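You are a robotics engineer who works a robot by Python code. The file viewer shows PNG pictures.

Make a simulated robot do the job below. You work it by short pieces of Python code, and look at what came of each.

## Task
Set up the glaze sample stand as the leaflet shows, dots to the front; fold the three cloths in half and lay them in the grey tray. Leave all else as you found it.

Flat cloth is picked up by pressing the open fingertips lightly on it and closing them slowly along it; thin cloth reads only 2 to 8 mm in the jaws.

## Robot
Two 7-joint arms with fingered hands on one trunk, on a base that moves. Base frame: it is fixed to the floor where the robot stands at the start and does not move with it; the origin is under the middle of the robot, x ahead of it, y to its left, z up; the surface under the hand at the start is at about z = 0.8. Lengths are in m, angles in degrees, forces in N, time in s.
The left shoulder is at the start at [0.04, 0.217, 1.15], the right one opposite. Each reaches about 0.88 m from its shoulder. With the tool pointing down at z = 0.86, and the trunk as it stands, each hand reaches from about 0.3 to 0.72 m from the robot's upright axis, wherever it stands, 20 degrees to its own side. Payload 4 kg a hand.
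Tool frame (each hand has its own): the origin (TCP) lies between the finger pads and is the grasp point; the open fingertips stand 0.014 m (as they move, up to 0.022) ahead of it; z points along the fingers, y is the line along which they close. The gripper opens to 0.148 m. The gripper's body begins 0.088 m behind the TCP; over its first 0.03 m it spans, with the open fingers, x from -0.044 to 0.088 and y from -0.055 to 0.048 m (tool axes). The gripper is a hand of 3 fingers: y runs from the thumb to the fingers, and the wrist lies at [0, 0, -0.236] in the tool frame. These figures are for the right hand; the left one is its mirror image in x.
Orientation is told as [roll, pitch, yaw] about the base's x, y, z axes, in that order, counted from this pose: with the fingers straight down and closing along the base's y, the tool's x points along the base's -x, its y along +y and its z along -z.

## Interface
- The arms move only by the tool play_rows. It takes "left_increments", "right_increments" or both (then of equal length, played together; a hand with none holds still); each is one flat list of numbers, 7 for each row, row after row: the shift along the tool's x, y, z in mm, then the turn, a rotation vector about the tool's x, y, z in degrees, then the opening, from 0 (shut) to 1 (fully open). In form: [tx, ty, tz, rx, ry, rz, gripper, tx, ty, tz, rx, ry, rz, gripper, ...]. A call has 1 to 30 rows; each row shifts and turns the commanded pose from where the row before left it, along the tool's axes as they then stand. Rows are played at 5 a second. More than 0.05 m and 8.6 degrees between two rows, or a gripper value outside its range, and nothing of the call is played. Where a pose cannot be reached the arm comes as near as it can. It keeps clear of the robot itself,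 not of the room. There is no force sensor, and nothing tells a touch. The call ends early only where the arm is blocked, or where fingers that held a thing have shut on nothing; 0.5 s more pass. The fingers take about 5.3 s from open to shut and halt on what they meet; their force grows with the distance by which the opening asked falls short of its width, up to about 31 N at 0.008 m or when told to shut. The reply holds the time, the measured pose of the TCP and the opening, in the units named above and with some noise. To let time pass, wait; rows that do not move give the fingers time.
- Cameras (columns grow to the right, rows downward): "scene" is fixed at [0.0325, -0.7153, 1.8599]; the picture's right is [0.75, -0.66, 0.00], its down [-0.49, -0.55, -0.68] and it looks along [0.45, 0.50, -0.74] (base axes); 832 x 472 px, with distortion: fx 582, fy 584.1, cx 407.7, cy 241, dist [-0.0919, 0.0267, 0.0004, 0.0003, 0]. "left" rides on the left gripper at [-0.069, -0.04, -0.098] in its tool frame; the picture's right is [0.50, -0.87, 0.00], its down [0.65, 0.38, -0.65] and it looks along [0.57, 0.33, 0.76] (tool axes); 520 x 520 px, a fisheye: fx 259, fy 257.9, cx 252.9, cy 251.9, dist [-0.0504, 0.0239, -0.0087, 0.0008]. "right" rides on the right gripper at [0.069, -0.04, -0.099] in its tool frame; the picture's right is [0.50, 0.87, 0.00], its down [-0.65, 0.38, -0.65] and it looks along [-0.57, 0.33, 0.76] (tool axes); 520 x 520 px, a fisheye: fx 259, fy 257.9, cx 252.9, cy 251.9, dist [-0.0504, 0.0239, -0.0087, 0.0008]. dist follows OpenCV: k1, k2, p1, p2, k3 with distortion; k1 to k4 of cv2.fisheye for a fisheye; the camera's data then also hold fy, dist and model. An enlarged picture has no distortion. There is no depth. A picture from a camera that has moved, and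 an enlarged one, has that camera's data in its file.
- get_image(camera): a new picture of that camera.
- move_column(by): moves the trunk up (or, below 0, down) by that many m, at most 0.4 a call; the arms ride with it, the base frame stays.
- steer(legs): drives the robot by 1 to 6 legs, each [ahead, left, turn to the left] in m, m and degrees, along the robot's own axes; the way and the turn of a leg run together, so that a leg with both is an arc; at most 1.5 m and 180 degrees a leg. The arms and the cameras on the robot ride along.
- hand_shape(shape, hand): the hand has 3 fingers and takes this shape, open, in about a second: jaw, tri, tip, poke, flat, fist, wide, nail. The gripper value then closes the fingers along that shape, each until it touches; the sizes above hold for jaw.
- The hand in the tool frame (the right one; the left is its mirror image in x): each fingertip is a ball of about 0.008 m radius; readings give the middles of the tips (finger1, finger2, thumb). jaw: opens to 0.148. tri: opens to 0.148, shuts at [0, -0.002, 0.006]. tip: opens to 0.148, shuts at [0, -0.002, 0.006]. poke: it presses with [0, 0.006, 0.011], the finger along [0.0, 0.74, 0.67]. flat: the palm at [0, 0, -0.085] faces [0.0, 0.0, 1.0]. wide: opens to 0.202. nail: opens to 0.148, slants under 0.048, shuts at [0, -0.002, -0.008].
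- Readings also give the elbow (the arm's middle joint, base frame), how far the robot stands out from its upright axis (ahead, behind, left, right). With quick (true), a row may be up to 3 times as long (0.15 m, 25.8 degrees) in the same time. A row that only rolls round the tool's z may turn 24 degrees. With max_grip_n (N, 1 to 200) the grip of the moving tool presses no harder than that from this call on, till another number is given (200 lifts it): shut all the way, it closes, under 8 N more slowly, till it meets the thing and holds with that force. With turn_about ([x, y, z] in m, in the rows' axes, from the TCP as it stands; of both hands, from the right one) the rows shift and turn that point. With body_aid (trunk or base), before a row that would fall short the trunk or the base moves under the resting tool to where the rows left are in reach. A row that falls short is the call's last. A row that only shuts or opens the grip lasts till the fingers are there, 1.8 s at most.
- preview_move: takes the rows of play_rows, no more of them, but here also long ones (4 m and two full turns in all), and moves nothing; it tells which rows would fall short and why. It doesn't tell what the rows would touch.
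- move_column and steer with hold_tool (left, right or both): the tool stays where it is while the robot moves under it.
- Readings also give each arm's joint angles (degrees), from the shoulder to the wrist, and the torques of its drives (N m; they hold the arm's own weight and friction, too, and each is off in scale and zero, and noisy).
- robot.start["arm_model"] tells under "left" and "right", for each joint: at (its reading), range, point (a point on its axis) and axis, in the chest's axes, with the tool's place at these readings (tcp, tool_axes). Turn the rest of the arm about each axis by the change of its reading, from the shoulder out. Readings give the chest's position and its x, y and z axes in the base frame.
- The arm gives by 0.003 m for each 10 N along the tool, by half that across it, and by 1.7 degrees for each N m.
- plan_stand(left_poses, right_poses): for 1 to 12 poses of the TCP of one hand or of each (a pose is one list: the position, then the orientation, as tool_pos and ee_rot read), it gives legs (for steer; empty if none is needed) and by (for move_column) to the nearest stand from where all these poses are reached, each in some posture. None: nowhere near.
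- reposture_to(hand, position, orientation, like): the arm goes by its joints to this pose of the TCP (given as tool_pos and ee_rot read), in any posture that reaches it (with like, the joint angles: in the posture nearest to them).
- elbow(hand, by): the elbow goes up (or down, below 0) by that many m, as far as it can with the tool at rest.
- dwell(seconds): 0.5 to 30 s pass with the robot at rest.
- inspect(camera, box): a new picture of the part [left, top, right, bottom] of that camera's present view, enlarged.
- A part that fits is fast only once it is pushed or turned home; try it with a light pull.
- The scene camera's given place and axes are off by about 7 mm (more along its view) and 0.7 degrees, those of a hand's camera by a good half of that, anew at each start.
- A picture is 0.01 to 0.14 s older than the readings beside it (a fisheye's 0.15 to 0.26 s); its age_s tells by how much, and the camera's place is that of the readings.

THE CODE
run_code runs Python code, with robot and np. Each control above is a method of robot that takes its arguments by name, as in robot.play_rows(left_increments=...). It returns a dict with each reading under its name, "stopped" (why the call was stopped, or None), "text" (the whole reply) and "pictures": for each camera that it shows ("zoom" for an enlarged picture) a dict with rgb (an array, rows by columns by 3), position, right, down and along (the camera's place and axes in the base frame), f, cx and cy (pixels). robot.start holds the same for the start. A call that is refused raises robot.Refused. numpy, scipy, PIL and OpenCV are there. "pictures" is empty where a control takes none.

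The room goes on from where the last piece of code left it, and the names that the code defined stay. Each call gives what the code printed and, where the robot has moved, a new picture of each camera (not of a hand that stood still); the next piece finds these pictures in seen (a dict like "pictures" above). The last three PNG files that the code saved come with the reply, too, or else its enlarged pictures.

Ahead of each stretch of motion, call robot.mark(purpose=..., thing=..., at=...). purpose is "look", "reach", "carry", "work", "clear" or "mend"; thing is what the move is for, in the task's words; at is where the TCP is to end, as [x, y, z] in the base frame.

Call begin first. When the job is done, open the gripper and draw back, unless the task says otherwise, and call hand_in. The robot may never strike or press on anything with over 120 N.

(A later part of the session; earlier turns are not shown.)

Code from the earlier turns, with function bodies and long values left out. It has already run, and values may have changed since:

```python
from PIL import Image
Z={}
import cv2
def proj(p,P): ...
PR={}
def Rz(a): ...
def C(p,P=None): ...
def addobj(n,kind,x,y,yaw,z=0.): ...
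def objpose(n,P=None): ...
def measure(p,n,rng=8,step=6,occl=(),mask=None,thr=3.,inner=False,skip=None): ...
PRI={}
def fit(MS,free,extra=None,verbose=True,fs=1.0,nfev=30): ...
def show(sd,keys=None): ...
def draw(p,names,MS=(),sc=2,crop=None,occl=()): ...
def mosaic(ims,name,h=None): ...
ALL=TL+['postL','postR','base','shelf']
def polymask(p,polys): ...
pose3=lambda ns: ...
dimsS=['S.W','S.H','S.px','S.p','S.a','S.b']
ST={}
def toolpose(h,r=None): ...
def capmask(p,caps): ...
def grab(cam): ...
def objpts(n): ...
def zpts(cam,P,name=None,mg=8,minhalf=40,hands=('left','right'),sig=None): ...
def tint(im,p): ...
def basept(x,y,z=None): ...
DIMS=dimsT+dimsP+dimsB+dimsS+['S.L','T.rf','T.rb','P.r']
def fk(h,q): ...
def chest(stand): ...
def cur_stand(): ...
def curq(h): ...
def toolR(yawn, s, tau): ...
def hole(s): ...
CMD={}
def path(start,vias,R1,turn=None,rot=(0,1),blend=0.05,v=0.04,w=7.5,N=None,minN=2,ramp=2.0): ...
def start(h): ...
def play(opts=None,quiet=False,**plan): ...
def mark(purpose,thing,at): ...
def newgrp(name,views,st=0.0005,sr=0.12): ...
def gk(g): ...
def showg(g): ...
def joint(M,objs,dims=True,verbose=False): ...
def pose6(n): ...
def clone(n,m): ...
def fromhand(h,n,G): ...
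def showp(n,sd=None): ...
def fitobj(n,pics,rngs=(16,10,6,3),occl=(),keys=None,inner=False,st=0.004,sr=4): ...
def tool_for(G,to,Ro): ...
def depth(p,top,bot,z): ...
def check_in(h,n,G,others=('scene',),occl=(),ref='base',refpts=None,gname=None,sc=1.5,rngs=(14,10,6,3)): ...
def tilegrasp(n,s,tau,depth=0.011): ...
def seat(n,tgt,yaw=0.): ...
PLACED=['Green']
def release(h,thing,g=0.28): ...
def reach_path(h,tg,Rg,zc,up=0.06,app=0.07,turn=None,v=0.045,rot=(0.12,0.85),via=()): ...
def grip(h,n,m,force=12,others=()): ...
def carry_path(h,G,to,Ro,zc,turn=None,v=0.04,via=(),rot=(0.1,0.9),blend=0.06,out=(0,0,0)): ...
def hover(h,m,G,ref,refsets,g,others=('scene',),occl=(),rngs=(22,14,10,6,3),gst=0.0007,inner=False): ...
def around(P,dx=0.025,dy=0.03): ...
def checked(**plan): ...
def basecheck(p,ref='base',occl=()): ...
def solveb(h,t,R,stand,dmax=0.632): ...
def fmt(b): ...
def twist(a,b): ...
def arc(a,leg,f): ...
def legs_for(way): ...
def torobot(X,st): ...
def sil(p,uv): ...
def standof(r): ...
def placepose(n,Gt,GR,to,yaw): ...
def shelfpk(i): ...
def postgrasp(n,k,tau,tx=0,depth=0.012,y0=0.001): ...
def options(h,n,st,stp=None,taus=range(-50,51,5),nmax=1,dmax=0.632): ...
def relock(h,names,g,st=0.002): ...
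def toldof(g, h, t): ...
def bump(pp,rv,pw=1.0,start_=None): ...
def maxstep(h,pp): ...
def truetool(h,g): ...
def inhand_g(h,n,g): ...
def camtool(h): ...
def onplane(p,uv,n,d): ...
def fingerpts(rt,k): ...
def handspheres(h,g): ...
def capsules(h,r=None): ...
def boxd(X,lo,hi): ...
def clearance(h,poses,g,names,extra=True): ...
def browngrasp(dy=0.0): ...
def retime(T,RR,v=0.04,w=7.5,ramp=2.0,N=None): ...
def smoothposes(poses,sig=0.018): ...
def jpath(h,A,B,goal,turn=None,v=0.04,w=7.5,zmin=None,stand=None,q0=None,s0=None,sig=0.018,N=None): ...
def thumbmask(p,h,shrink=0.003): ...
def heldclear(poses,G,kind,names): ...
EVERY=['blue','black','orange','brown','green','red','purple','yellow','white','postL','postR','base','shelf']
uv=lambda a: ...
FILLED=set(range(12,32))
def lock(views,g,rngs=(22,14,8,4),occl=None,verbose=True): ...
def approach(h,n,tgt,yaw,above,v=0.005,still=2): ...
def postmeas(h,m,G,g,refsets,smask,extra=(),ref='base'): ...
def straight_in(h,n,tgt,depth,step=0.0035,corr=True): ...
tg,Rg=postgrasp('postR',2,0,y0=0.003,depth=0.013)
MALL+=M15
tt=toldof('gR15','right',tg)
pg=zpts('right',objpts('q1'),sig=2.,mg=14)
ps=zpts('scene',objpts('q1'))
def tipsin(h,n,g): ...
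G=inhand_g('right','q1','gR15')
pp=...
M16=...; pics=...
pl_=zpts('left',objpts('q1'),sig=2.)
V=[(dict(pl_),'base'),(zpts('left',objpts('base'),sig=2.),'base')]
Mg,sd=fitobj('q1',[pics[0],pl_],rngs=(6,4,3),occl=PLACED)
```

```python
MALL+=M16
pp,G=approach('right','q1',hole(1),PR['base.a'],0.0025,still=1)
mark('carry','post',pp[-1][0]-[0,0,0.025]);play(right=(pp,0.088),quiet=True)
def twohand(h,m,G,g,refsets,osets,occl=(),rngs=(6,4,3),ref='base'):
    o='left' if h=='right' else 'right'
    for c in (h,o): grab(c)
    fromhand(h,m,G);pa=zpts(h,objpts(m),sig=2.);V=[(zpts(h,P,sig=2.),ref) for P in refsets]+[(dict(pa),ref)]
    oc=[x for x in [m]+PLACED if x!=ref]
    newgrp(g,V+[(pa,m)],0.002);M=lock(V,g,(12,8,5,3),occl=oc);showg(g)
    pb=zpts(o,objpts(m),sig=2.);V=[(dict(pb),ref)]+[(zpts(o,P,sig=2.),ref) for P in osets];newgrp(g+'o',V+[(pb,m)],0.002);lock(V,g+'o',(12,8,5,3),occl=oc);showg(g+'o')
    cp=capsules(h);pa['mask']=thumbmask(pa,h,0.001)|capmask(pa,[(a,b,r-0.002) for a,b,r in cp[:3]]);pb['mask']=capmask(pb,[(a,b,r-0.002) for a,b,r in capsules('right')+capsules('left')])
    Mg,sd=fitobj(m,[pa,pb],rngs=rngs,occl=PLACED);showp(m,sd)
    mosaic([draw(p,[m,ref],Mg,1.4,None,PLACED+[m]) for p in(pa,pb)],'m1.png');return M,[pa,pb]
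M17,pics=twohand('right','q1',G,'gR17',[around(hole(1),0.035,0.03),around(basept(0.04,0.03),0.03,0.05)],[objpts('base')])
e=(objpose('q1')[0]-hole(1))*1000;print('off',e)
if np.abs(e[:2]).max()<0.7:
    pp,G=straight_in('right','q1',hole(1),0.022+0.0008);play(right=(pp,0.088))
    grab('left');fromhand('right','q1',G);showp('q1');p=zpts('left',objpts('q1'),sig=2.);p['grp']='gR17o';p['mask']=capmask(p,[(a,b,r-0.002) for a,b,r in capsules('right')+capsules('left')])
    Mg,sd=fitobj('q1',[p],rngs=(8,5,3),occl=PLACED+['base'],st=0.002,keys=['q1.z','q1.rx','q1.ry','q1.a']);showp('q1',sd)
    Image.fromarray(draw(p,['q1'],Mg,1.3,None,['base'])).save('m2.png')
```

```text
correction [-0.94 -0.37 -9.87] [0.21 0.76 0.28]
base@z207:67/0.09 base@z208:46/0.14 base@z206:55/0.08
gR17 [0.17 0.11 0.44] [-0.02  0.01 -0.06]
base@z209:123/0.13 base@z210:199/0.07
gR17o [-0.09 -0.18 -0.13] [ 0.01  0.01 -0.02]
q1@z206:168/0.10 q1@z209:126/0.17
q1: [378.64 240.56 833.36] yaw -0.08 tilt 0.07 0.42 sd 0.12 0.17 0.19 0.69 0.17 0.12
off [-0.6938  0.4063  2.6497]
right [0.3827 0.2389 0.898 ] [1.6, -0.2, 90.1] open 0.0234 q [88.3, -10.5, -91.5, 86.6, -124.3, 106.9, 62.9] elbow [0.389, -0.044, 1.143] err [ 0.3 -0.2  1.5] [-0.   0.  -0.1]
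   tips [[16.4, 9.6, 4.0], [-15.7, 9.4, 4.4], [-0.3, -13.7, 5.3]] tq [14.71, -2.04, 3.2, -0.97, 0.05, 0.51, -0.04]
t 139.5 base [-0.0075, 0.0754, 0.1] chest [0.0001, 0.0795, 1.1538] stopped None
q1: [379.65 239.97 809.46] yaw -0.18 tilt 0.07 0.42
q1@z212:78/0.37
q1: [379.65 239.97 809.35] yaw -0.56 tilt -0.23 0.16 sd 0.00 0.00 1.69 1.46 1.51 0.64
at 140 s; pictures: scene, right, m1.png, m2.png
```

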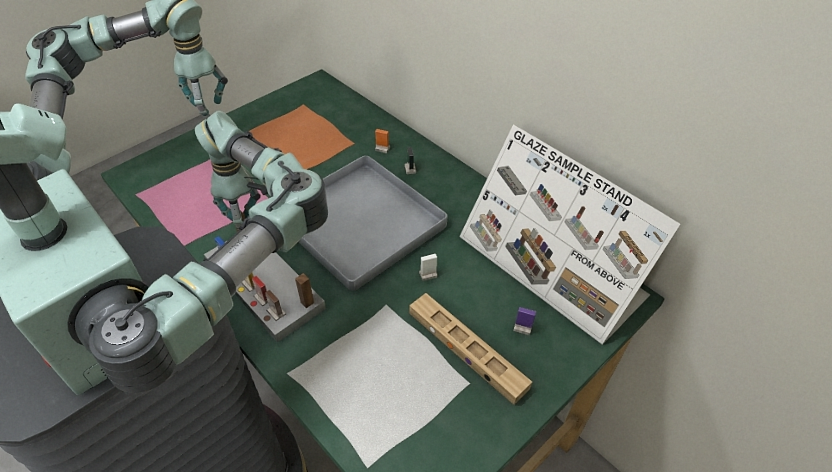

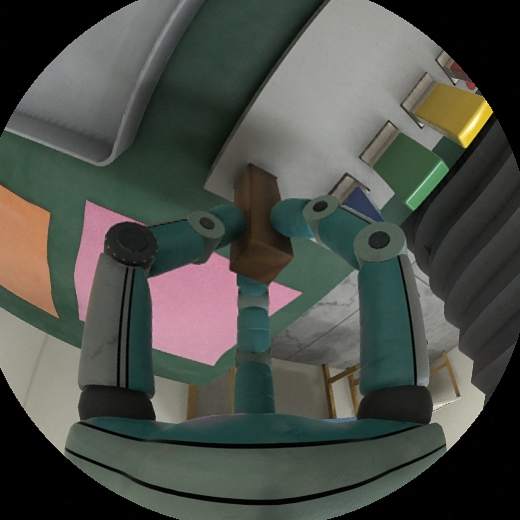

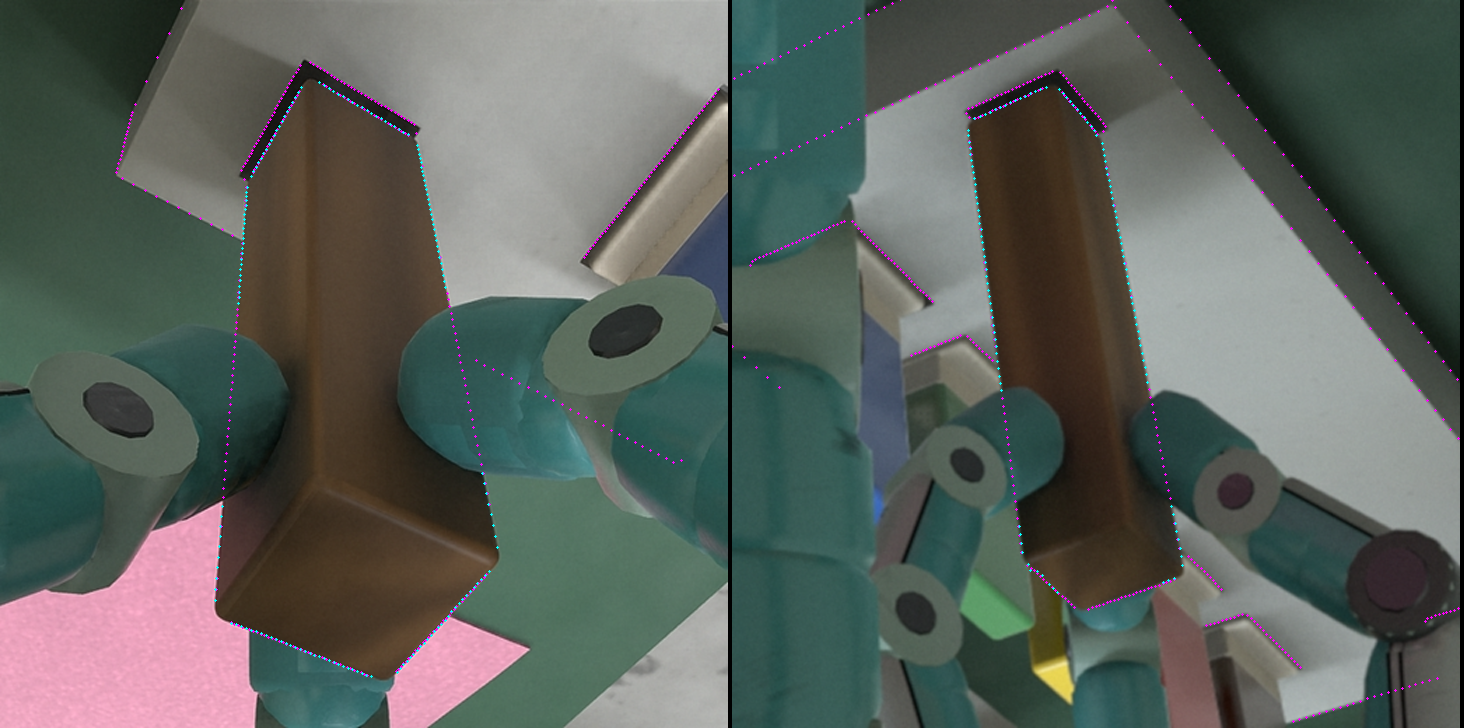

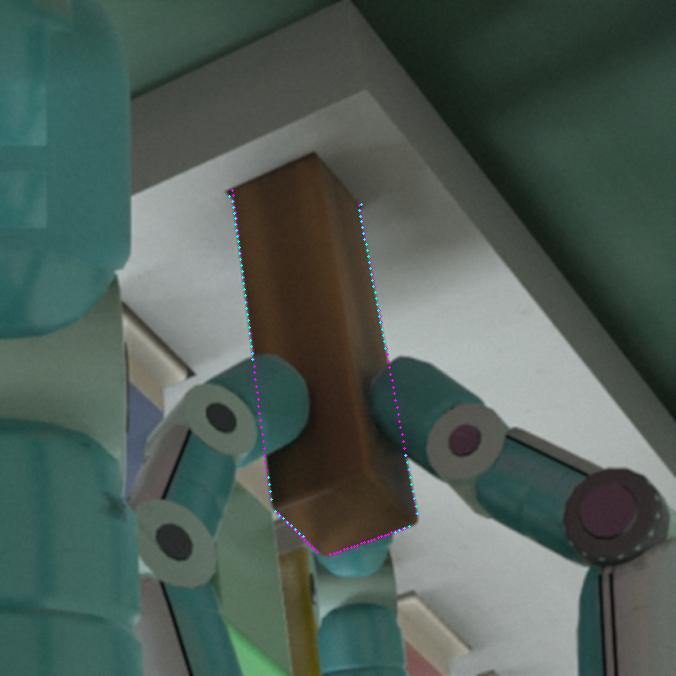

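```python
addobj('PostB','post',0,0,0);seat('PostB',hole(1)-[0,0,0.022]);PLACED.append('PostB');MALL+=M17
sd=joint(MALL,EVERY);show(sd,pose3(['base','shelf'])+dimsS+['S.L','B.H','zt'])
Rg=toolR(PR['shelf.a'],-1,0);tg=objpose('shelf')[0]+[0,0,0.025]+Rg[:,1]*0.0103
t0,Ra=start('right');pre=tg+[0,0,0.03]
pp=path((t0,Ra),[t0+[0,0,0.075],tg+[-0.01,0.02,0.14],pre],Rg,blend=0.07,v=0.045);pp+=[pp[-1]]*1
print(len(pp),clearance('right',pp[3:]+[(tg,Rg)],0.6,['shelf','white','purple']+PLACED),clearance('right',pp[:4],0.28,PLACED));checked(right=(pp,0.6))
release('right','post',0.28);mark('reach','shelf',tg);play(right=(pp,[0.28]*2+[0.6]*(len(pp)-2)))
grab('right');t,R=objpose('shelf')
def shelfsets(n,ys=((-0.15,-0.06),(-0.09,0.02),(0.0,0.15))):
    t,R=objpose(n);return [t+np.array([[a,b,c] for a in(-.026,.026) for b in yy for c in(0,0.03)])@R.T for yy in ys]
NV=[(zpts('right',P,sig=2),'shelf') for P in shelfsets('shelf')]
newgrp('gR18',NV,0.002,0.2);M18=lock(NV,'gR18',(20,12,6,3));showg('gR18');MALL+=M18
mosaic([tint(draw(p,[n],M18,1),p) for p,n in NV],'m1.png')
```

```text
base.x=344.26(0.39) base.y=112.14(0.36) base.a=-0.03(0.07) shelf.x=563.85(0.46) shelf.y=-321.04(0.44) shelf.a=0.59(0.09) S.W=50.08(0.19) S.H=29.31(0.23) S.px=-0.26(0.13) S.p=51.99(0.09) S.a=28.06(0.18) S.b=38.06(0.19) S.L=299.96(0.18) B.H=29.68(0.21) zt=801.04(1.17)
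19 {'shelf': 3} {'PostB': 5}
sim right: margin 13 selfclear 0.082 err 0.0000 q [  92.   50. -106.   73. -112.   91.   -5.]
preview 19 rows: every row is in reach
right fingertips at the last pose, as now bent (base frame): [[0.547, -0.337, 0.852], [0.546, -0.305, 0.852], [0.57, -0.321, 0.853]]
right [ 0.5553 -0.3216  0.8567] [0.2, -0.1, 90.6] open 0.0892 q [89.3, 50.8, -100.5, 74.6, -115.9, 94.8, -5.5] elbow [0.289, -0.404, 1.146] err [ 1.7 -0.5  0.7] [0.1  0.2  0.01]
   tips [[44.8, 26.1, 6.2], [-44.3, 25.5, 6.0], [-0.1, -53.0, 6.1]] tq [16.22, -1.82, 4.05, -1.45, 0.07, 0.44, 0.12]
t 145.3 base [-0.0075, 0.0754, 0.1] chest [0.0005, 0.0769, 1.1538] stopped None
shelf@z214:169/0.14 shelf@z215:245/0.21 shelf@z216:296/0.35
gR18 [-0.14  0.02 -0.57] [-0.08 -0.05  0.03]
at 145 s; pictures: scene, right, m1.png
```

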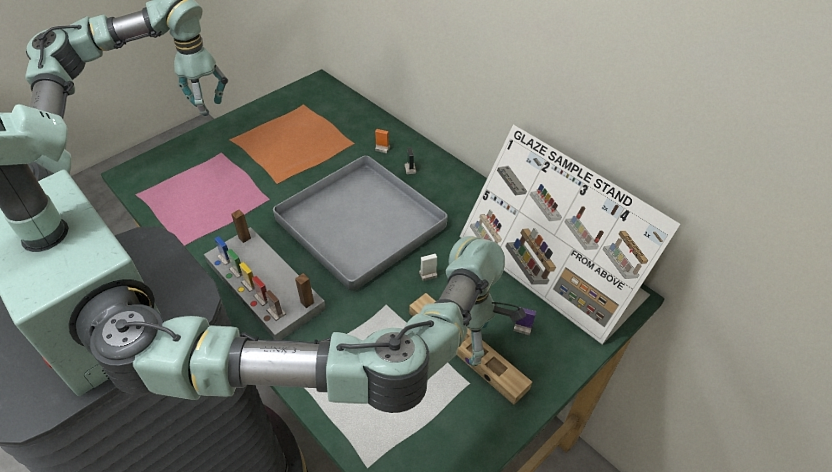

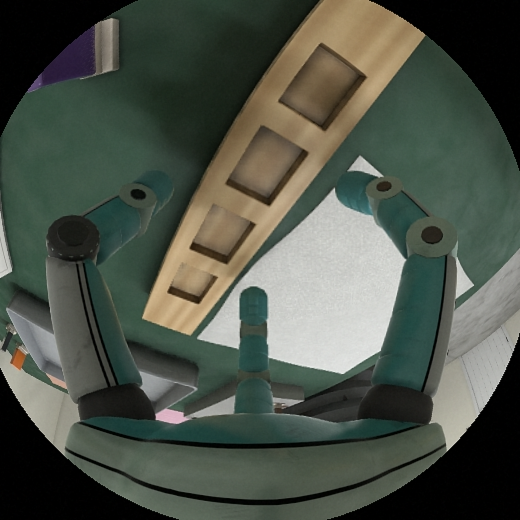

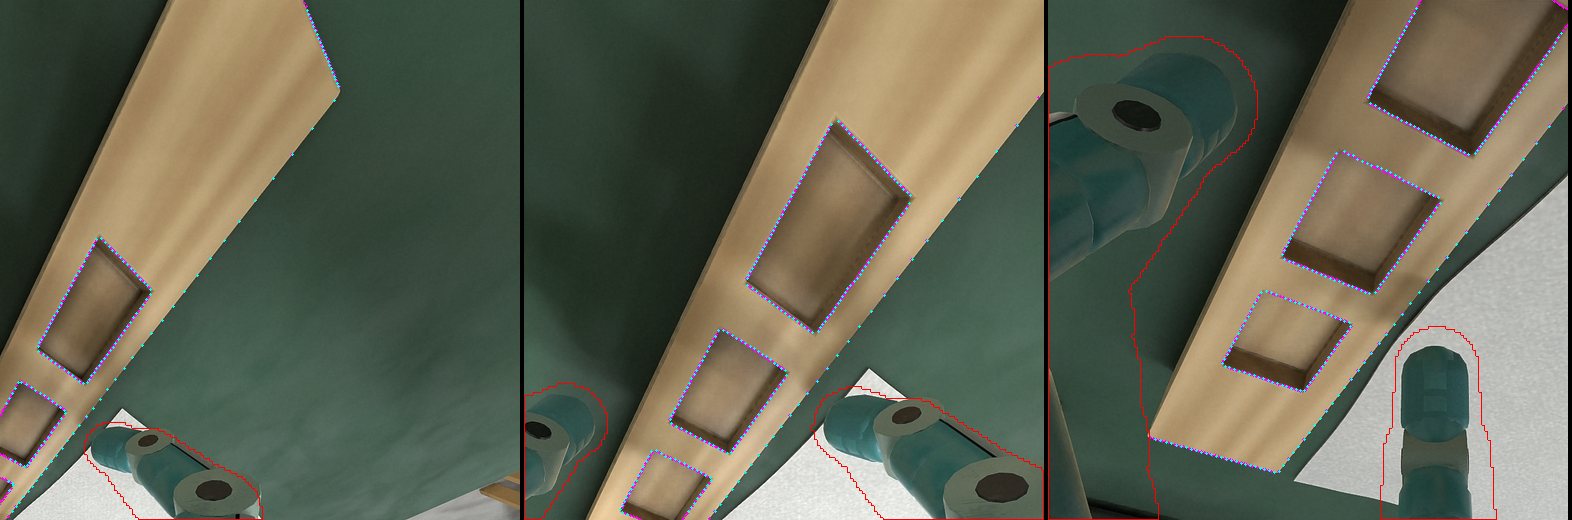

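```python
DIMS=DIMS+['S.r'];PRI['S.r']=(0.001,0.0005)
sd=joint(MALL,EVERY);show(sd,pose3(['base','shelf'])+dimsS+['S.L','S.r','B.H','zt'])
pa=C(Z['a']);o=np.array([0.7828,-0.0894,0.801]);ex=np.array([0.7881-0.7828,-0.4195,0]);ex/=np.linalg.norm(ex);ey=np.array([0.1465,0,0.265]);ey-=ex*(ey@ex);ey/=np.linalg.norm(ey)
U,V=np.meshgrid(np.arange(0.11,0.275,0.00015),np.arange(0.145,0.01,-0.00015))
uv=proj(pa,o+U.reshape(-1,1)*ex+V.reshape(-1,1)*ey).astype(np.float32)
Image.fromarray(cv2.remap(pa['rgb'],uv[:,0].reshape(U.shape),uv[:,1].reshape(U.shape),cv2.INTER_CUBIC)).save('m1.png')
```

```text
base.x=344.27(0.38) base.y=112.13(0.35) base.a=-0.03(0.07) shelf.x=563.81(0.45) shelf.y=-321.01(0.42) shelf.a=0.60(0.08) S.W=50.29(0.25) S.H=29.35(0.23) S.px=-0.25(0.11) S.p=51.96(0.08) S.a=28.10(0.13) S.b=38.05(0.15) S.L=300.00(0.18) S.r=0.64(0.34) B.H=29.66(0.21) zt=801.13(1.17)
at 145 s; pictures: m1.png
```

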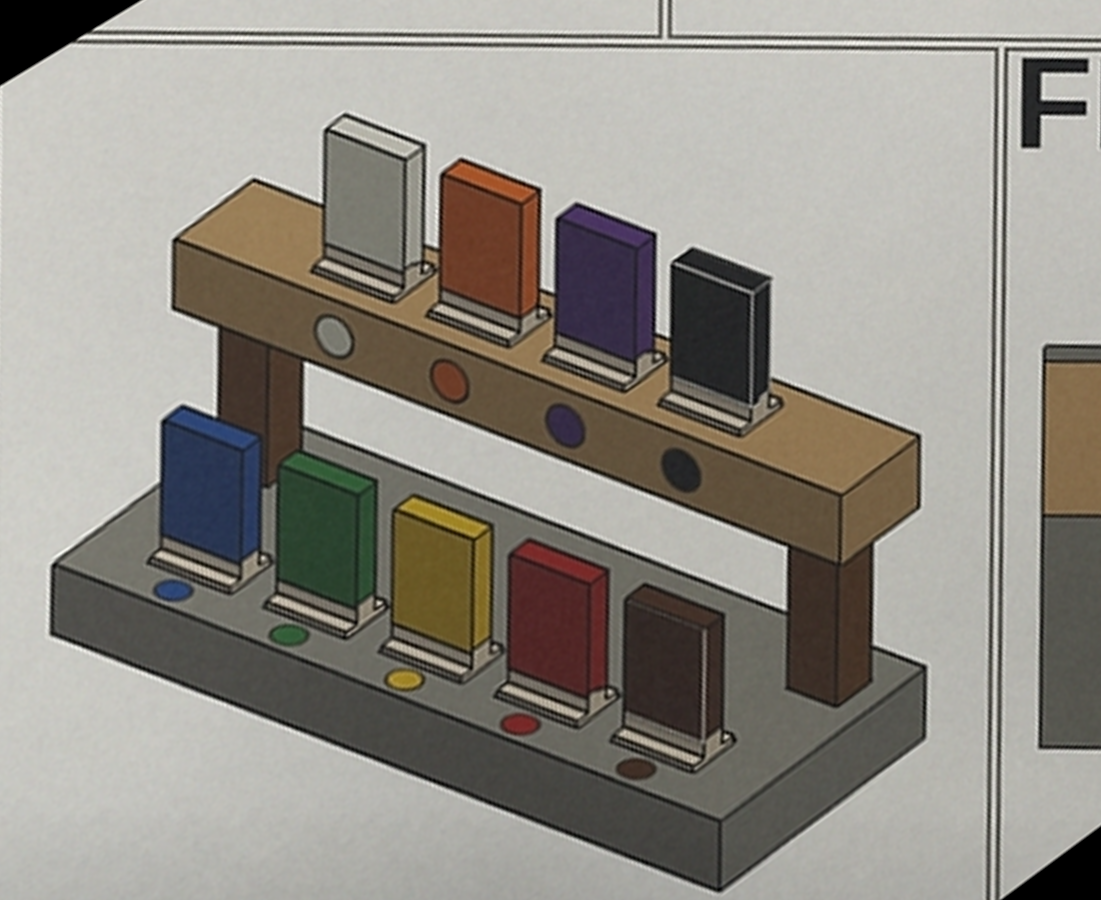

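```python
Rg=toolR(PR['shelf.a'],-1,0);tg=objpose('shelf')[0]+[0,0,0.025]+Rg[:,1]*0.0103
tt=toldof('gR18','right',tg);CMD['right']=toolpose('right')
pp=path(start('right'),[tt],Rg,v=0.012,ramp=1.5);play(right=(pp,0.6),quiet=True)
CMD['right']=toolpose('right');play(dict(max_grip_n=22),right=([start('right')],0.39))
def shelfmeas(m,g,scene=True,rngs=(20,12,6,3),occl=(),sets=None):
    grab('right');pics=[zpts('right',P,sig=2) for P in sets or shelfsets(m)]
    for p in pics: p['grp']=g
    Mg,sd=fitobj(m,pics,rngs=rngs,occl=occl);showp(m,sd);return Mg,pics
clone('shelf','h1');Mg,pics=shelfmeas('h1','gR18');showp('shelf');tipsin('right','h1','gR18')
mosaic([tint(draw(p,['h1'],Mg,1),p) for p in pics],'m1.png')
```

```text
right [ 0.5538 -0.3206  0.827 ] [-0.1, 0.3, 90.6] open 0.0577 q [85.7, 50.4, -99.9, 74.3, -116.4, 91.0, -3.4] elbow [0.29, -0.402, 1.13] err [-0.6  0.  -0.4] [0. 0. 0.]
   tips [[21.3, 18.0, 2.9], [-20.4, 18.0, 4.3], [-0.3, -41.7, 5.7]] tq [16.76, -0.3, 4.67, -1.0, -0.06, 0.1, 0.11]
t 147.9 base [-0.0075, 0.0754, 0.1] chest [0.0003, 0.0769, 1.1538] stopped None
h1@z218:220/0.17 h1@z219:314/0.14 h1@z220:362/0.41
h1: [ 565.13 -321.15  801.84] yaw 0.40 tilt 0.07 1.53 sd 0.23 0.15 0.20 0.09 0.15 0.47
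shelf: [ 563.81 -321.01  801.13] yaw 0.60 tilt 0.00 0.00
tips in h1 [[-29.9, -20.8, 20.9], [-30.1, 20.9, 19.2], [29.7, 1.0, 19.7]]
at 148 s; pictures: scene, right, m1.png
```

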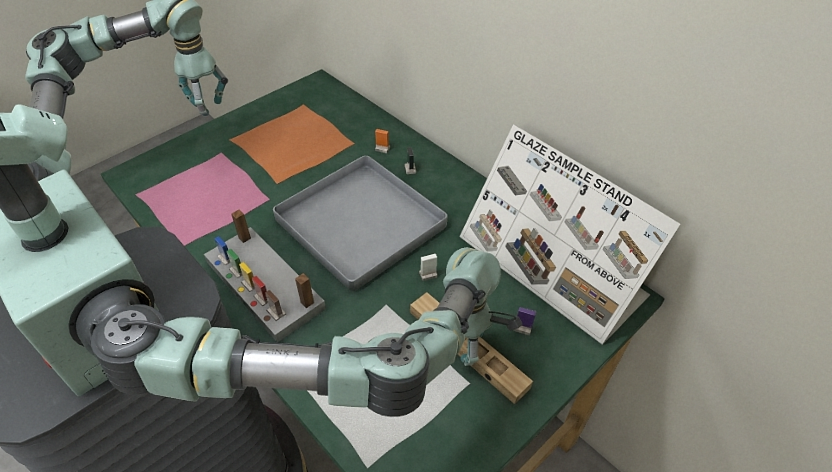

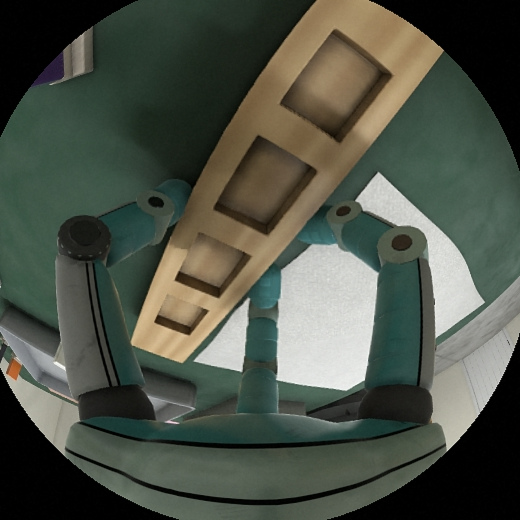

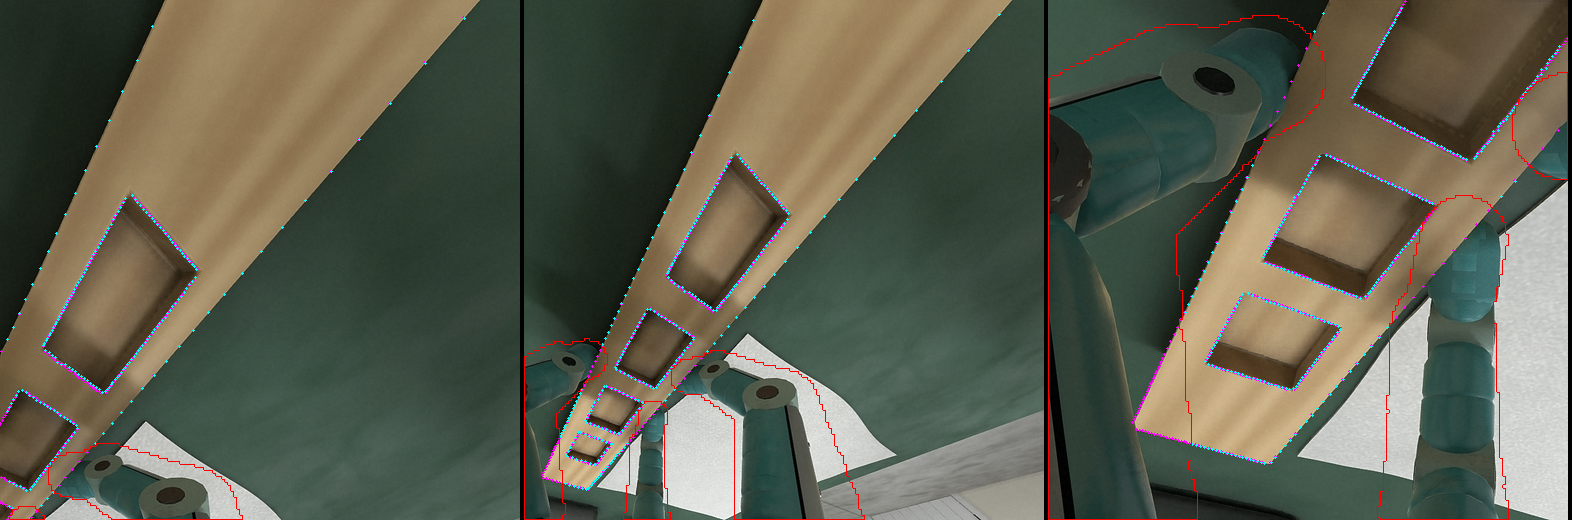

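```python
for c in('scene','left'): grab(c)
V=[(zpts('left',objpts('base'),sig=2.),'base'),(zpts('left',around(hole(1),0.04,0.04),sig=2.),'base')];newgrp('gL19',V,0.002);lock(V,'gL19',(12,8,5,3),occl=PLACED);showg('gL19')
TOP={}
for n in('PostA','PostB'):
    a=zpts('scene',objpts(n));b=zpts('left',objpts(n),sig=2.);b['grp']='gL19'
    Mg,sd=fitobj(n,[a,b],rngs=(6,4,3),occl=PLACED+['base'],st=0.0007,sr=1.5);showp(n,sd);t,R=objpose(n);TOP[n]=t+R@[0,0,PR['P.h']];print('top',TOP[n]*1000)
print(hole(-1)*1000,hole(1)*1000);basecheck(zpts('scene',objpts('base')))
G=inhand_g('right','h1','gR18');GS=G
ctr=(TOP['PostA']+TOP['PostB'])/2;d=TOP['PostB']-TOP['PostA'];yawS=np.arctan2(-d[0],d[1]);print(ctr,np.degrees(yawS),np.linalg.norm(d))
pp=carry_path('right',G,ctr+[0,0,0.010],Rz(yawS),0.985,v=0.035,blend=0.06)
print(len(pp),clearance('right',pp,0.4,['white']+PLACED),heldclear(pp,G,'shelf',['white','purple']+PLACED));checked(right=(pp,0.39))
```

```text
base@z223:212/0.08 base@z224:137/0.12
gL19 [ 0.26 -0.06  0.11] [ 0.04 -0.02 -0.01]
PostA@z225:94/0.12 PostA@z226:102/0.16
PostA: [379.08 -15.86 808.81] yaw -0.03 tilt -0.12 0.03 sd 0.33 0.60 0.37 0.74 0.42 0.24
top [379.1325 -15.6405 913.5414]
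PostB@z227:95/0.09 PostB@z228:128/0.08
PostB: [379.44 240.07 809.08] yaw 0.84 tilt 0.09 0.01 sd 0.30 0.62 0.19 0.65 0.41 0.21
top [379.4617 239.9044 913.8079]
[379.2002 -15.9212 830.7842] [379.3512 240.1399 830.7842]
bb@z229:433/0.09
shift of base [ 0.    0.11 -0.02]
[0.3793 0.1121 0.9137] -0.07380701673460636 0.25554532171310906
23 {} {'PostB': 10, 'PostA': 10}
sim right: margin 30 selfclear 0.085 err 0.0000 q [ 103.    8.  -99.  112. -110.   95.   75.]
preview 23 rows: every row is in reach
right fingertips at the last pose, as now bent (base frame): [[0.348, 0.091, 0.945], [0.348, 0.133, 0.944], [0.408, 0.112, 0.944]]
at 148 s; pictures: scene, 491_zoom.png, 492_zoom.png, 493_zoom.png
```

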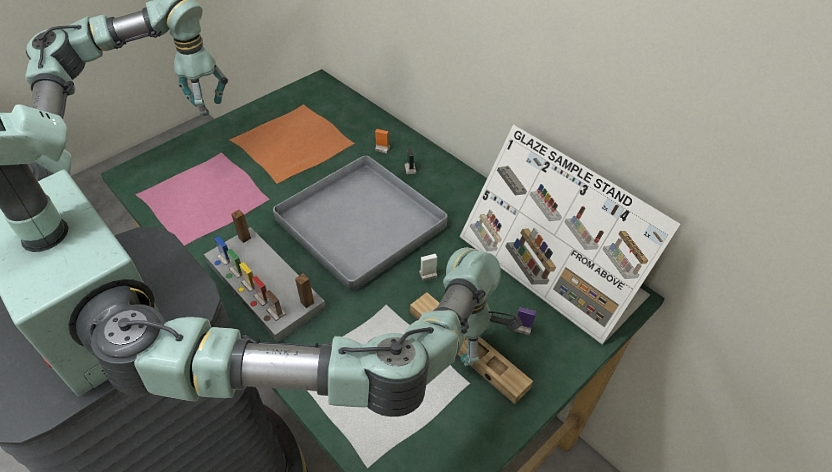

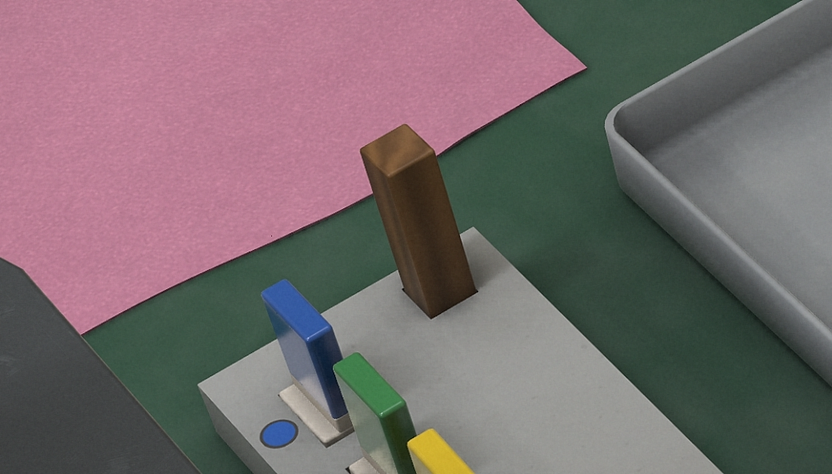

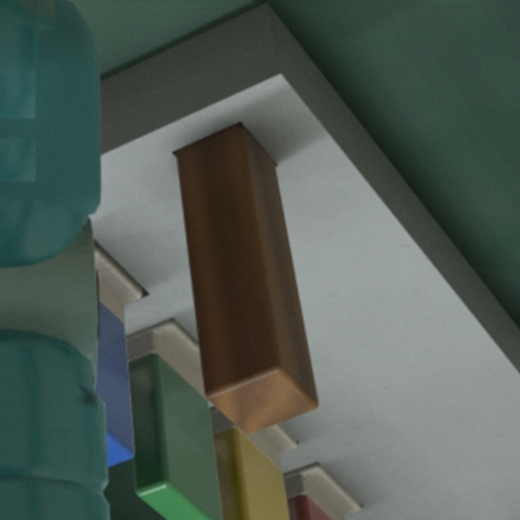

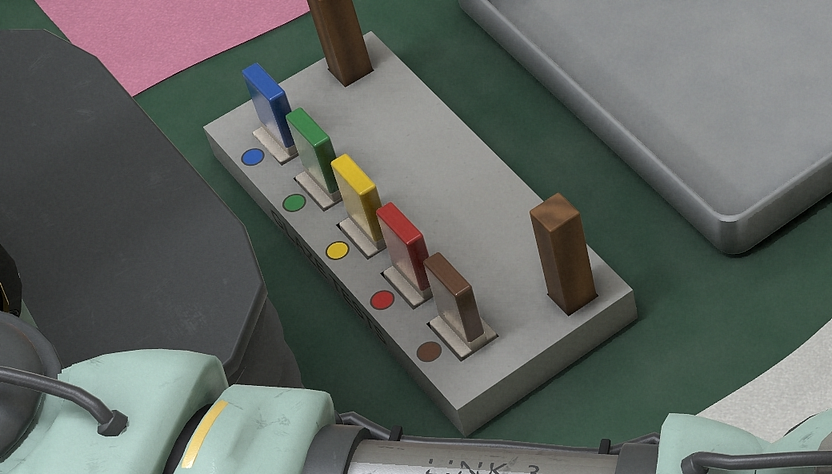

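```python
ALL.remove('shelf')
pp=carry_path('right',G,ctr+[0,0,0.012],Rz(yawS),0.985,v=0.035,blend=0.06)
mark('carry','shelf',pp[-1][0]-[0,0,0.025]);play(right=(pp,0.39))
def shelfhover(G,g,rngs=(16,10,6,3)):
    for c in('right','left','scene'): grab(c)
    fromhand('right','h1',G);oc=['h1']+PLACED
    pr=[zpts('right',P,sig=2) for P in shelfsets('h1',((-0.09,0.0),(-0.04,0.05),(0.02,0.15)))]
    VR=[(zpts('right',P,sig=2),'base') for P in([basept(0.065,y,z) for y in(-0.05,0.15) for z in(0,0.03)],[basept(-0.065,y) for y in(-0.1,0.1)],[basept(x,-0.15) for x in(-0.065,0.0)])]
    newgrp(g,VR+[(p,'h1') for p in pr],0.001);lock(VR,g,(10,6,3),occl=oc);showg(g)
    pl=[zpts('left',P,sig=2) for P in shelfsets('h1',((0.06,0.15),(-0.15,0.06)))];VL=[(zpts('left',objpts('base'),sig=2.),'base'),(zpts('left',around(hole(1),0.04,0.04),sig=2.),'base')]
    newgrp(g+'o',VL+[(p,'h1') for p in pl],0.001);lock(VL,g+'o',(10,6,3),occl=oc);showg(g+'o')
    ps=[zpts('scene',P) for P in shelfsets('h1',((0.07,0.15),(-0.15,-0.07)))]
    for p in ps: p['mask']=p['mask']|capmask(p,armcaps('right'))
    fitobj('h1',pr,rngs=rngs,occl=PLACED);showp('h1')
    Mg,sd=fitobj('h1',pr+pl+ps,rngs=(8,5,3),occl=PLACED);showp('h1',sd)
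    t,R=objpose('h1')
    for n,s in(('PostA',-1),('PostB',1)): print(n,'socket - post top',((t+R@[0,s*0.128,0]-TOP[n])*1000).round(2))
    mosaic([draw(p,['h1'],Mg,1,None,PLACED) for p in(pr[2],pl[0],pl[1])],'m1.png');mosaic([draw(p,['h1','PostA','PostB'],Mg,1,None,PLACED+['h1']) for p in ps],'m2.png')
    return Mg
def armcaps(h):
    c,Q=chest(cur_stand());p,R,pts,_=fk(h,curq(h));P=c+pts@Q.T;t,R=toolpose(h)
    return [(P[1],P[2],0.07),(P[2],(P[2]+P[3])/2,0.06),((P[2]+P[3])/2,P[3],0.07),(P[3],P[5],0.06),(P[5],t-R[:,2]*0.12,0.055)]
Mg=shelfhover(G,'gR20')
```

```text
right [0.366  0.1122 0.9512] [-1.4, 0.2, 90.1] open 0.0609 q [94.2, 8.6, -87.8, 114.0, -123.0, 111.6, 69.0] elbow [0.4, -0.165, 1.182] err [-1.2 -0.5  1.3] [ 0.25  0.25 -0.04]
   tips [[27.7, 16.5, 4.9], [-26.2, 15.3, 4.9], [-0.1, -44.1, 6.4]] tq [15.9, -0.53, 5.53, -0.95, 0.09, 0.5, 0.1]
t 153.3 base [-0.0075, 0.0754, 0.1] chest [0.0007, 0.0789, 1.1538] stopped None
base@z236:32/0.04 base@z237:7/0.05 base@z238:6/0.15
gR20 [ 0.42  0.49 -0.18] [ 0.   -0.01 -0.01]
base@z241:199/0.10 base@z242:139/0.11
gR20o [0.33 0.05 0.13] [ 0.04 -0.03 -0.03]
h1@z233:324/0.20 h1@z234:416/0.44 h1@z235:354/0.51
h1: [381.52 112.48 924.37] yaw -0.01 tilt 1.13 -2.10
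h1@z233:323/0.24 h1@z234:417/0.51 h1@z235:354/0.61 h1@z239:332/0.49 h1@z240:269/0.42
h1: [381.33 112.51 924.19] yaw 0.04 tilt 0.97 -1.79 sd 0.18 0.11 0.11 0.08 0.09 0.37
PostA socket - post top [2.31 0.17 8.48]
PostB socket - post top [ 1.74  0.59 12.56]
at 153 s; pictures: scene, right, m1.png, m2.png
```

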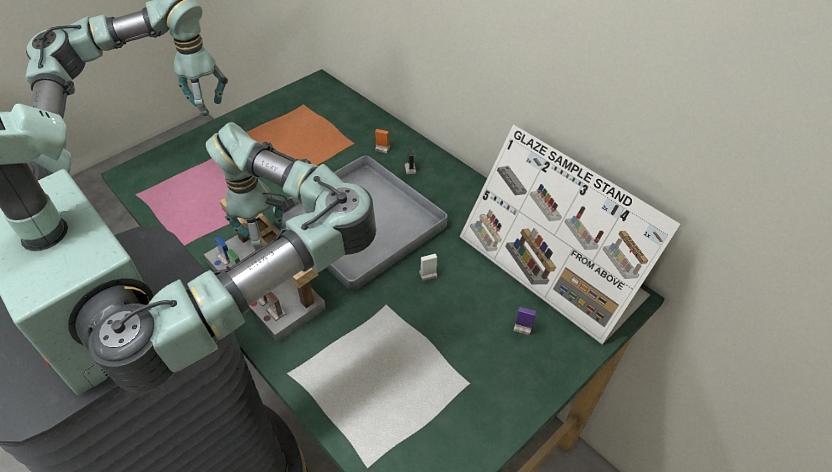

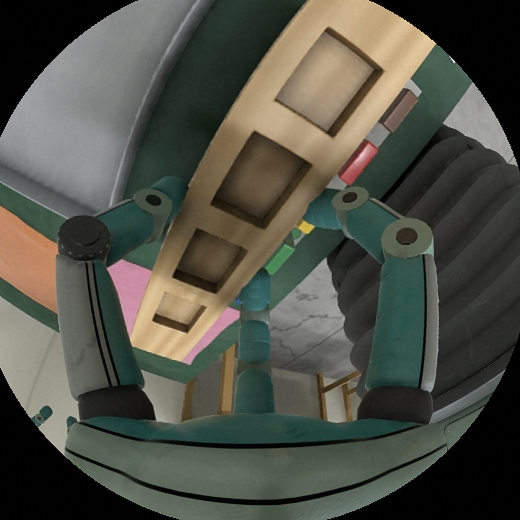

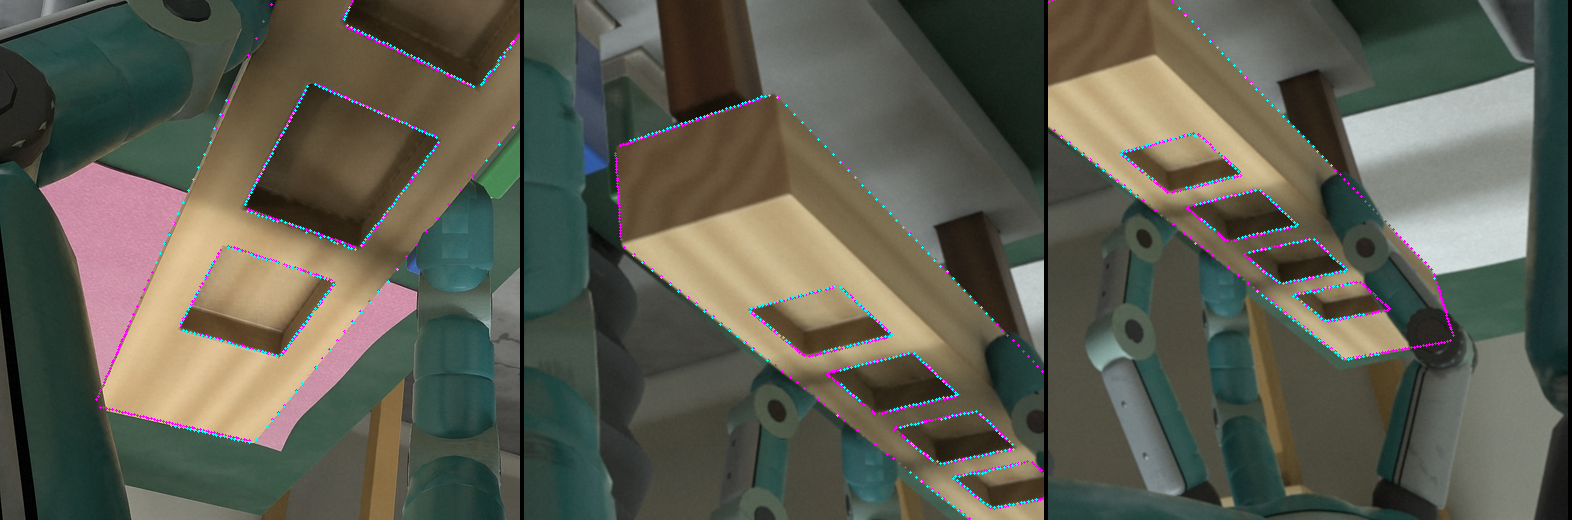

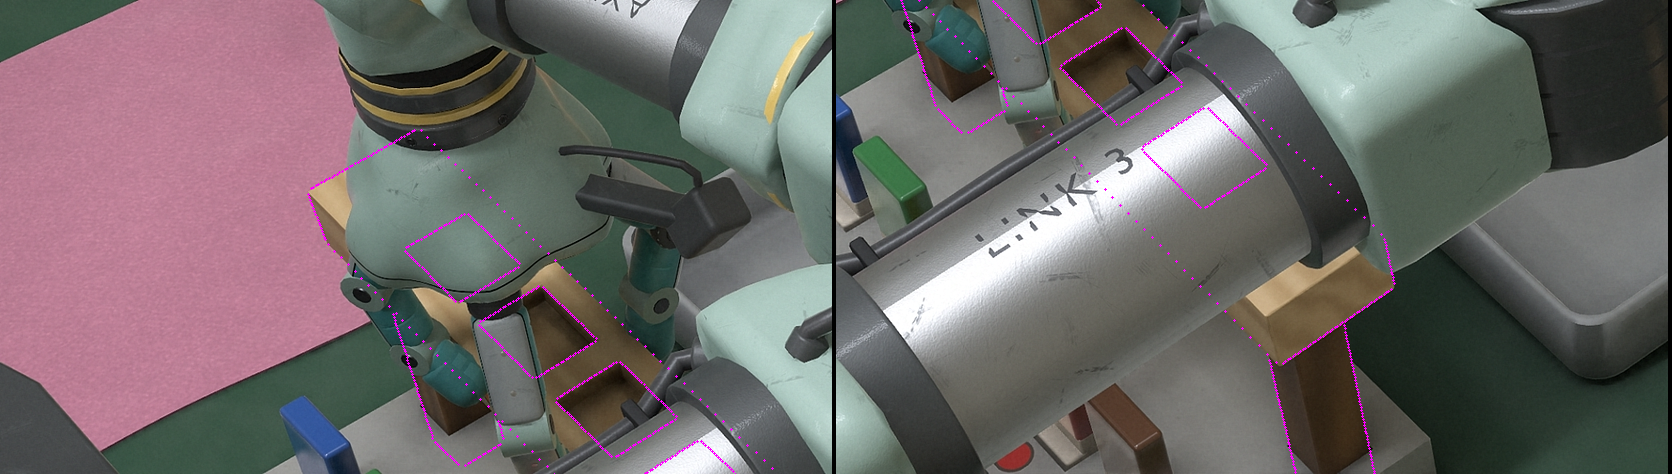

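```python
pics=[m['p'] for m in Mg];ps=[Z['z243'],Z['z244']] if 'z244' in Z else None
print([k for k in Z if k.startswith('z24')])
ks=[k for k in Z if k.startswith('z24') and Z[k]['cam']=='scene'];ps=[Z[k] for k in ks[-2:]]
ps[0]['mask']=~polymask(ps[0],[[(300,185),(345,160),(350,225),(340,265),(320,250)]])
ps[1]['mask']=~polymask(ps[1],[[(390,312),(420,300),(470,275),(520,255),(548,272),(570,285),(440,375)]])
PRI['S.r']=(0.001,0.0003)
for it in range(2):
    Mh=[m for m in [measure(p,'h1',4,4,PLACED) for p in pics+ps] if m is not None]
    Msh=[measure(m['p'],'shelf',3,5,['postR'] if m['p']['name'] in('s_shelf','r_sh2') else []) for m in MALL if m['n']=='shelf']
    Msh=[m for m in Msh if m is not None];gs=sorted({m['p']['grp'] for m in Msh if m['p'].get('grp')}|{'gR20'})
    sd=fit(Mh+Msh+[m for m in MALL if m['n']!='shelf' and m['p'].get('grp') in gs],pose6('h1')+pose3(['shelf'])+dimsS+['S.r','S.L']+sum([gk(g) for g in gs],[]),fs=0.7,verbose=False)
show(sd,dimsS+['S.r','S.L']);showp('h1',sd);showg('gR20');print([(m['p']['name'],len(m['r']),round(float(np.median(np.abs(m['r']))),2)) for m in Mh])
t,R=objpose('h1')
for n,s in(('PostA',-1),('PostB',1)): print(n,'socket - post top',((t+R@[0,s*0.128,0]-TOP[n])*1000).round(2))
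mosaic([draw(ps[0],['h1'],Mh,4)[560:1160,1100:1600],draw(ps[1],['h1','PostA'],Mh,4,None,['h1'])[900:1600,1500:2350]],'m1.png')
```

```text
['z24', 'z240', 'z241', 'z242', 'z243', 'z244']
S.W=50.23(0.17) S.H=29.45(0.18) S.px=-0.22(0.09) S.p=52.00(0.06) S.a=28.02(0.11) S.b=37.99(0.11) S.r=0.64(0.22) S.L=300.01(0.16)
h1: [381.23 112.27 923.91] yaw 0.01 tilt 0.98 -1.91 sd 0.17 0.16 0.18 0.07 0.07 0.34
gR20 [ 0.23  0.42 -0.47] [-0.05 -0.   -0.01]
[('z233', 325, 0.2), ('z234', 413, 0.37), ('z235', 351, 0.42), ('z239', 330, 0.45), ('z240', 267, 0.4), ('z243', 27, 0.24), ('z244', 42, 0.11)]
PostA socket - post top [ 2.15 -0.07  8.18]
PostB socket - post top [ 1.71  0.35 12.3 ]
at 153 s; pictures: m1.png
```

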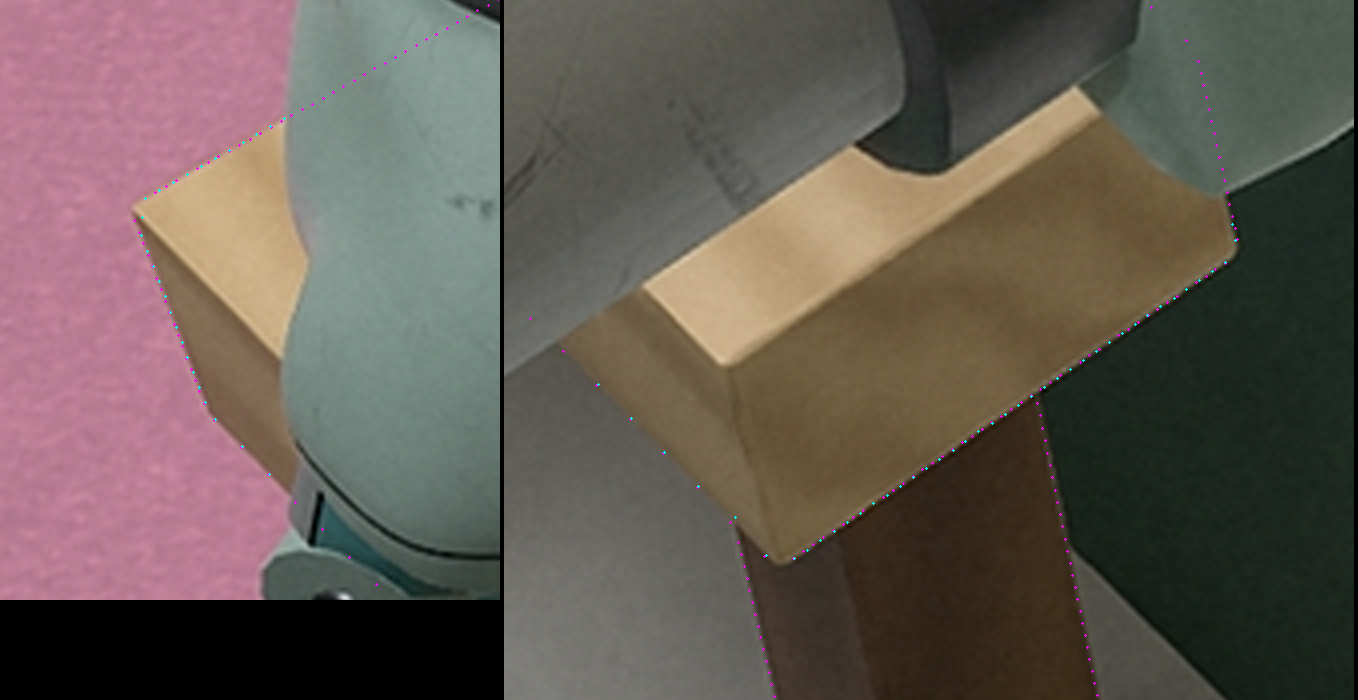

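```python
pp,G=approach('right','h1',ctr,yawS,0.0025,v=0.004,still=2)
play(right=(pp,0.39))
def shelfhover(G,g,rngs=(10,6,3)):
    for c in('right','left','scene'): grab(c)
    fromhand('right','h1',G);oc=['h1']+PLACED
    pr=[zpts('right',P,sig=2) for P in shelfsets('h1',((-0.09,0.0),(-0.04,0.05),(0.02,0.15)))]
    VR=[(zpts('right',P,sig=2),'base') for P in([basept(0.065,y,z) for y in(-0.05,0.15) for z in(0,0.03)],[basept(-0.065,y) for y in(-0.1,0.1)])]
    newgrp(g,VR+[(p,'h1') for p in pr],0.0008)
    pl=[zpts('left',P,sig=2) for P in shelfsets('h1',((0.06,0.15),(-0.15,0.06)))];VL=[(zpts('left',objpts('base'),sig=2.),'base'),(zpts('left',around(hole(1),0.04,0.04),sig=2.),'base')]
    newgrp(g+'o',VL+[(p,'h1') for p in pl],0.001);lock(VL,g+'o',(10,6,3),occl=oc);showg(g+'o')
    ps=[zpts('scene',P) for P in shelfsets('h1',((0.07,0.15),(-0.15,-0.07)))]
    t,R=objpose('h1');f=lambda p,L:~polymask(p,[proj(C(p),t+np.array(L)@R.T)])
    ps[0]['mask']=f(ps[0],[(-0.028,0.153,0.031),(-0.014,0.155,0.031),(-0.02,0.135,0.03),(-0.028,0.135,-0.003),(-0.028,0.153,-0.003)])
    ps[1]['mask']=f(ps[1],[(-0.028,-0.125,-0.002),(-0.025,-0.135,0.03),(0.02,-0.15,0.02),(0.028,-0.15,0.008),(0.029,-0.153,-0.003),(-0.028,-0.154,-0.003)])
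    for r in rngs:
        Mg=[measure(p,'h1',r if p['cam']!='scene' else min(r,5),4,PLACED) for p in pr+pl+ps];Mg=[m for m in Mg if m is not None]
        Mr=[measure(p,n,r,5,oc,skip=lambda i,u:i in FILLED) for p,n in VR]
        sd=fit(Mg+Mr,pose6('h1')+gk(g),fs=max(0.6,r/8),verbose=r==rngs[-1])
    showg(g);showp('h1',sd);t,R=objpose('h1')
    for n,s in(('PostA',-1),('PostB',1)): print(n,'socket - post top',((t+R@[0,s*0.128,0]-TOP[n])*1000).round(2))
    mosaic([draw(pl[0],['h1','PostB'],Mg,1.3,None,PLACED+['h1']),draw(ps[1],['h1','PostA'],Mg,3,None,['h1'])[600:1300,1000:1900]],'m1.png')
    return Mg
Mg=shelfhover(G,'gR21')
```

```text
correction [ -1.93  -0.14 -10.24] [-0.98  1.91 -0.08]
right [0.365  0.112  0.9436] [0.4, 1.2, 90.2] open 0.0609 q [93.5, 8.1, -88.6, 112.3, -122.1, 111.7, 67.7] elbow [0.401, -0.162, 1.177] err [ 0.  -0.5 -0.3] [-0.02 -0.12  0.16]
   tips [[27.7, 16.5, 4.9], [-26.2, 15.3, 4.9], [-0.1, -44.1, 6.4]] tq [15.9, -0.71, 5.51, -0.22, 0.05, 0.49, 0.17]
t 154.3 base [-0.0075, 0.0754, 0.1] chest [0.0007, 0.0788, 1.1538] stopped None
base@z255:199/0.11 base@z256:137/0.14
gR21o [0.33 0.28 0.05] [ 0.03 -0.04 -0.04]
h1@z248:318/0.20 h1@z249:401/0.26 h1@z250:349/0.39 h1@z253:311/0.39 h1@z254:272/0.36 h1@z257:21/0.53 h1@z258:45/0.16 base@z251:30/0.09 base@z252:5/0.09
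gR21 [ 0.17  0.17 -0.02] [-0.04 -0.03 -0.03]
h1: [379.36 111.41 916.19] yaw 0.01 tilt 0.01 -0.02 sd 0.16 0.17 0.10 0.07 0.07 0.30
PostA socket - post top [ 0.24 -0.95  2.64]
PostB socket - post top [-0.12 -0.5   2.4 ]
at 154 s; pictures: scene, right, m1.png
```

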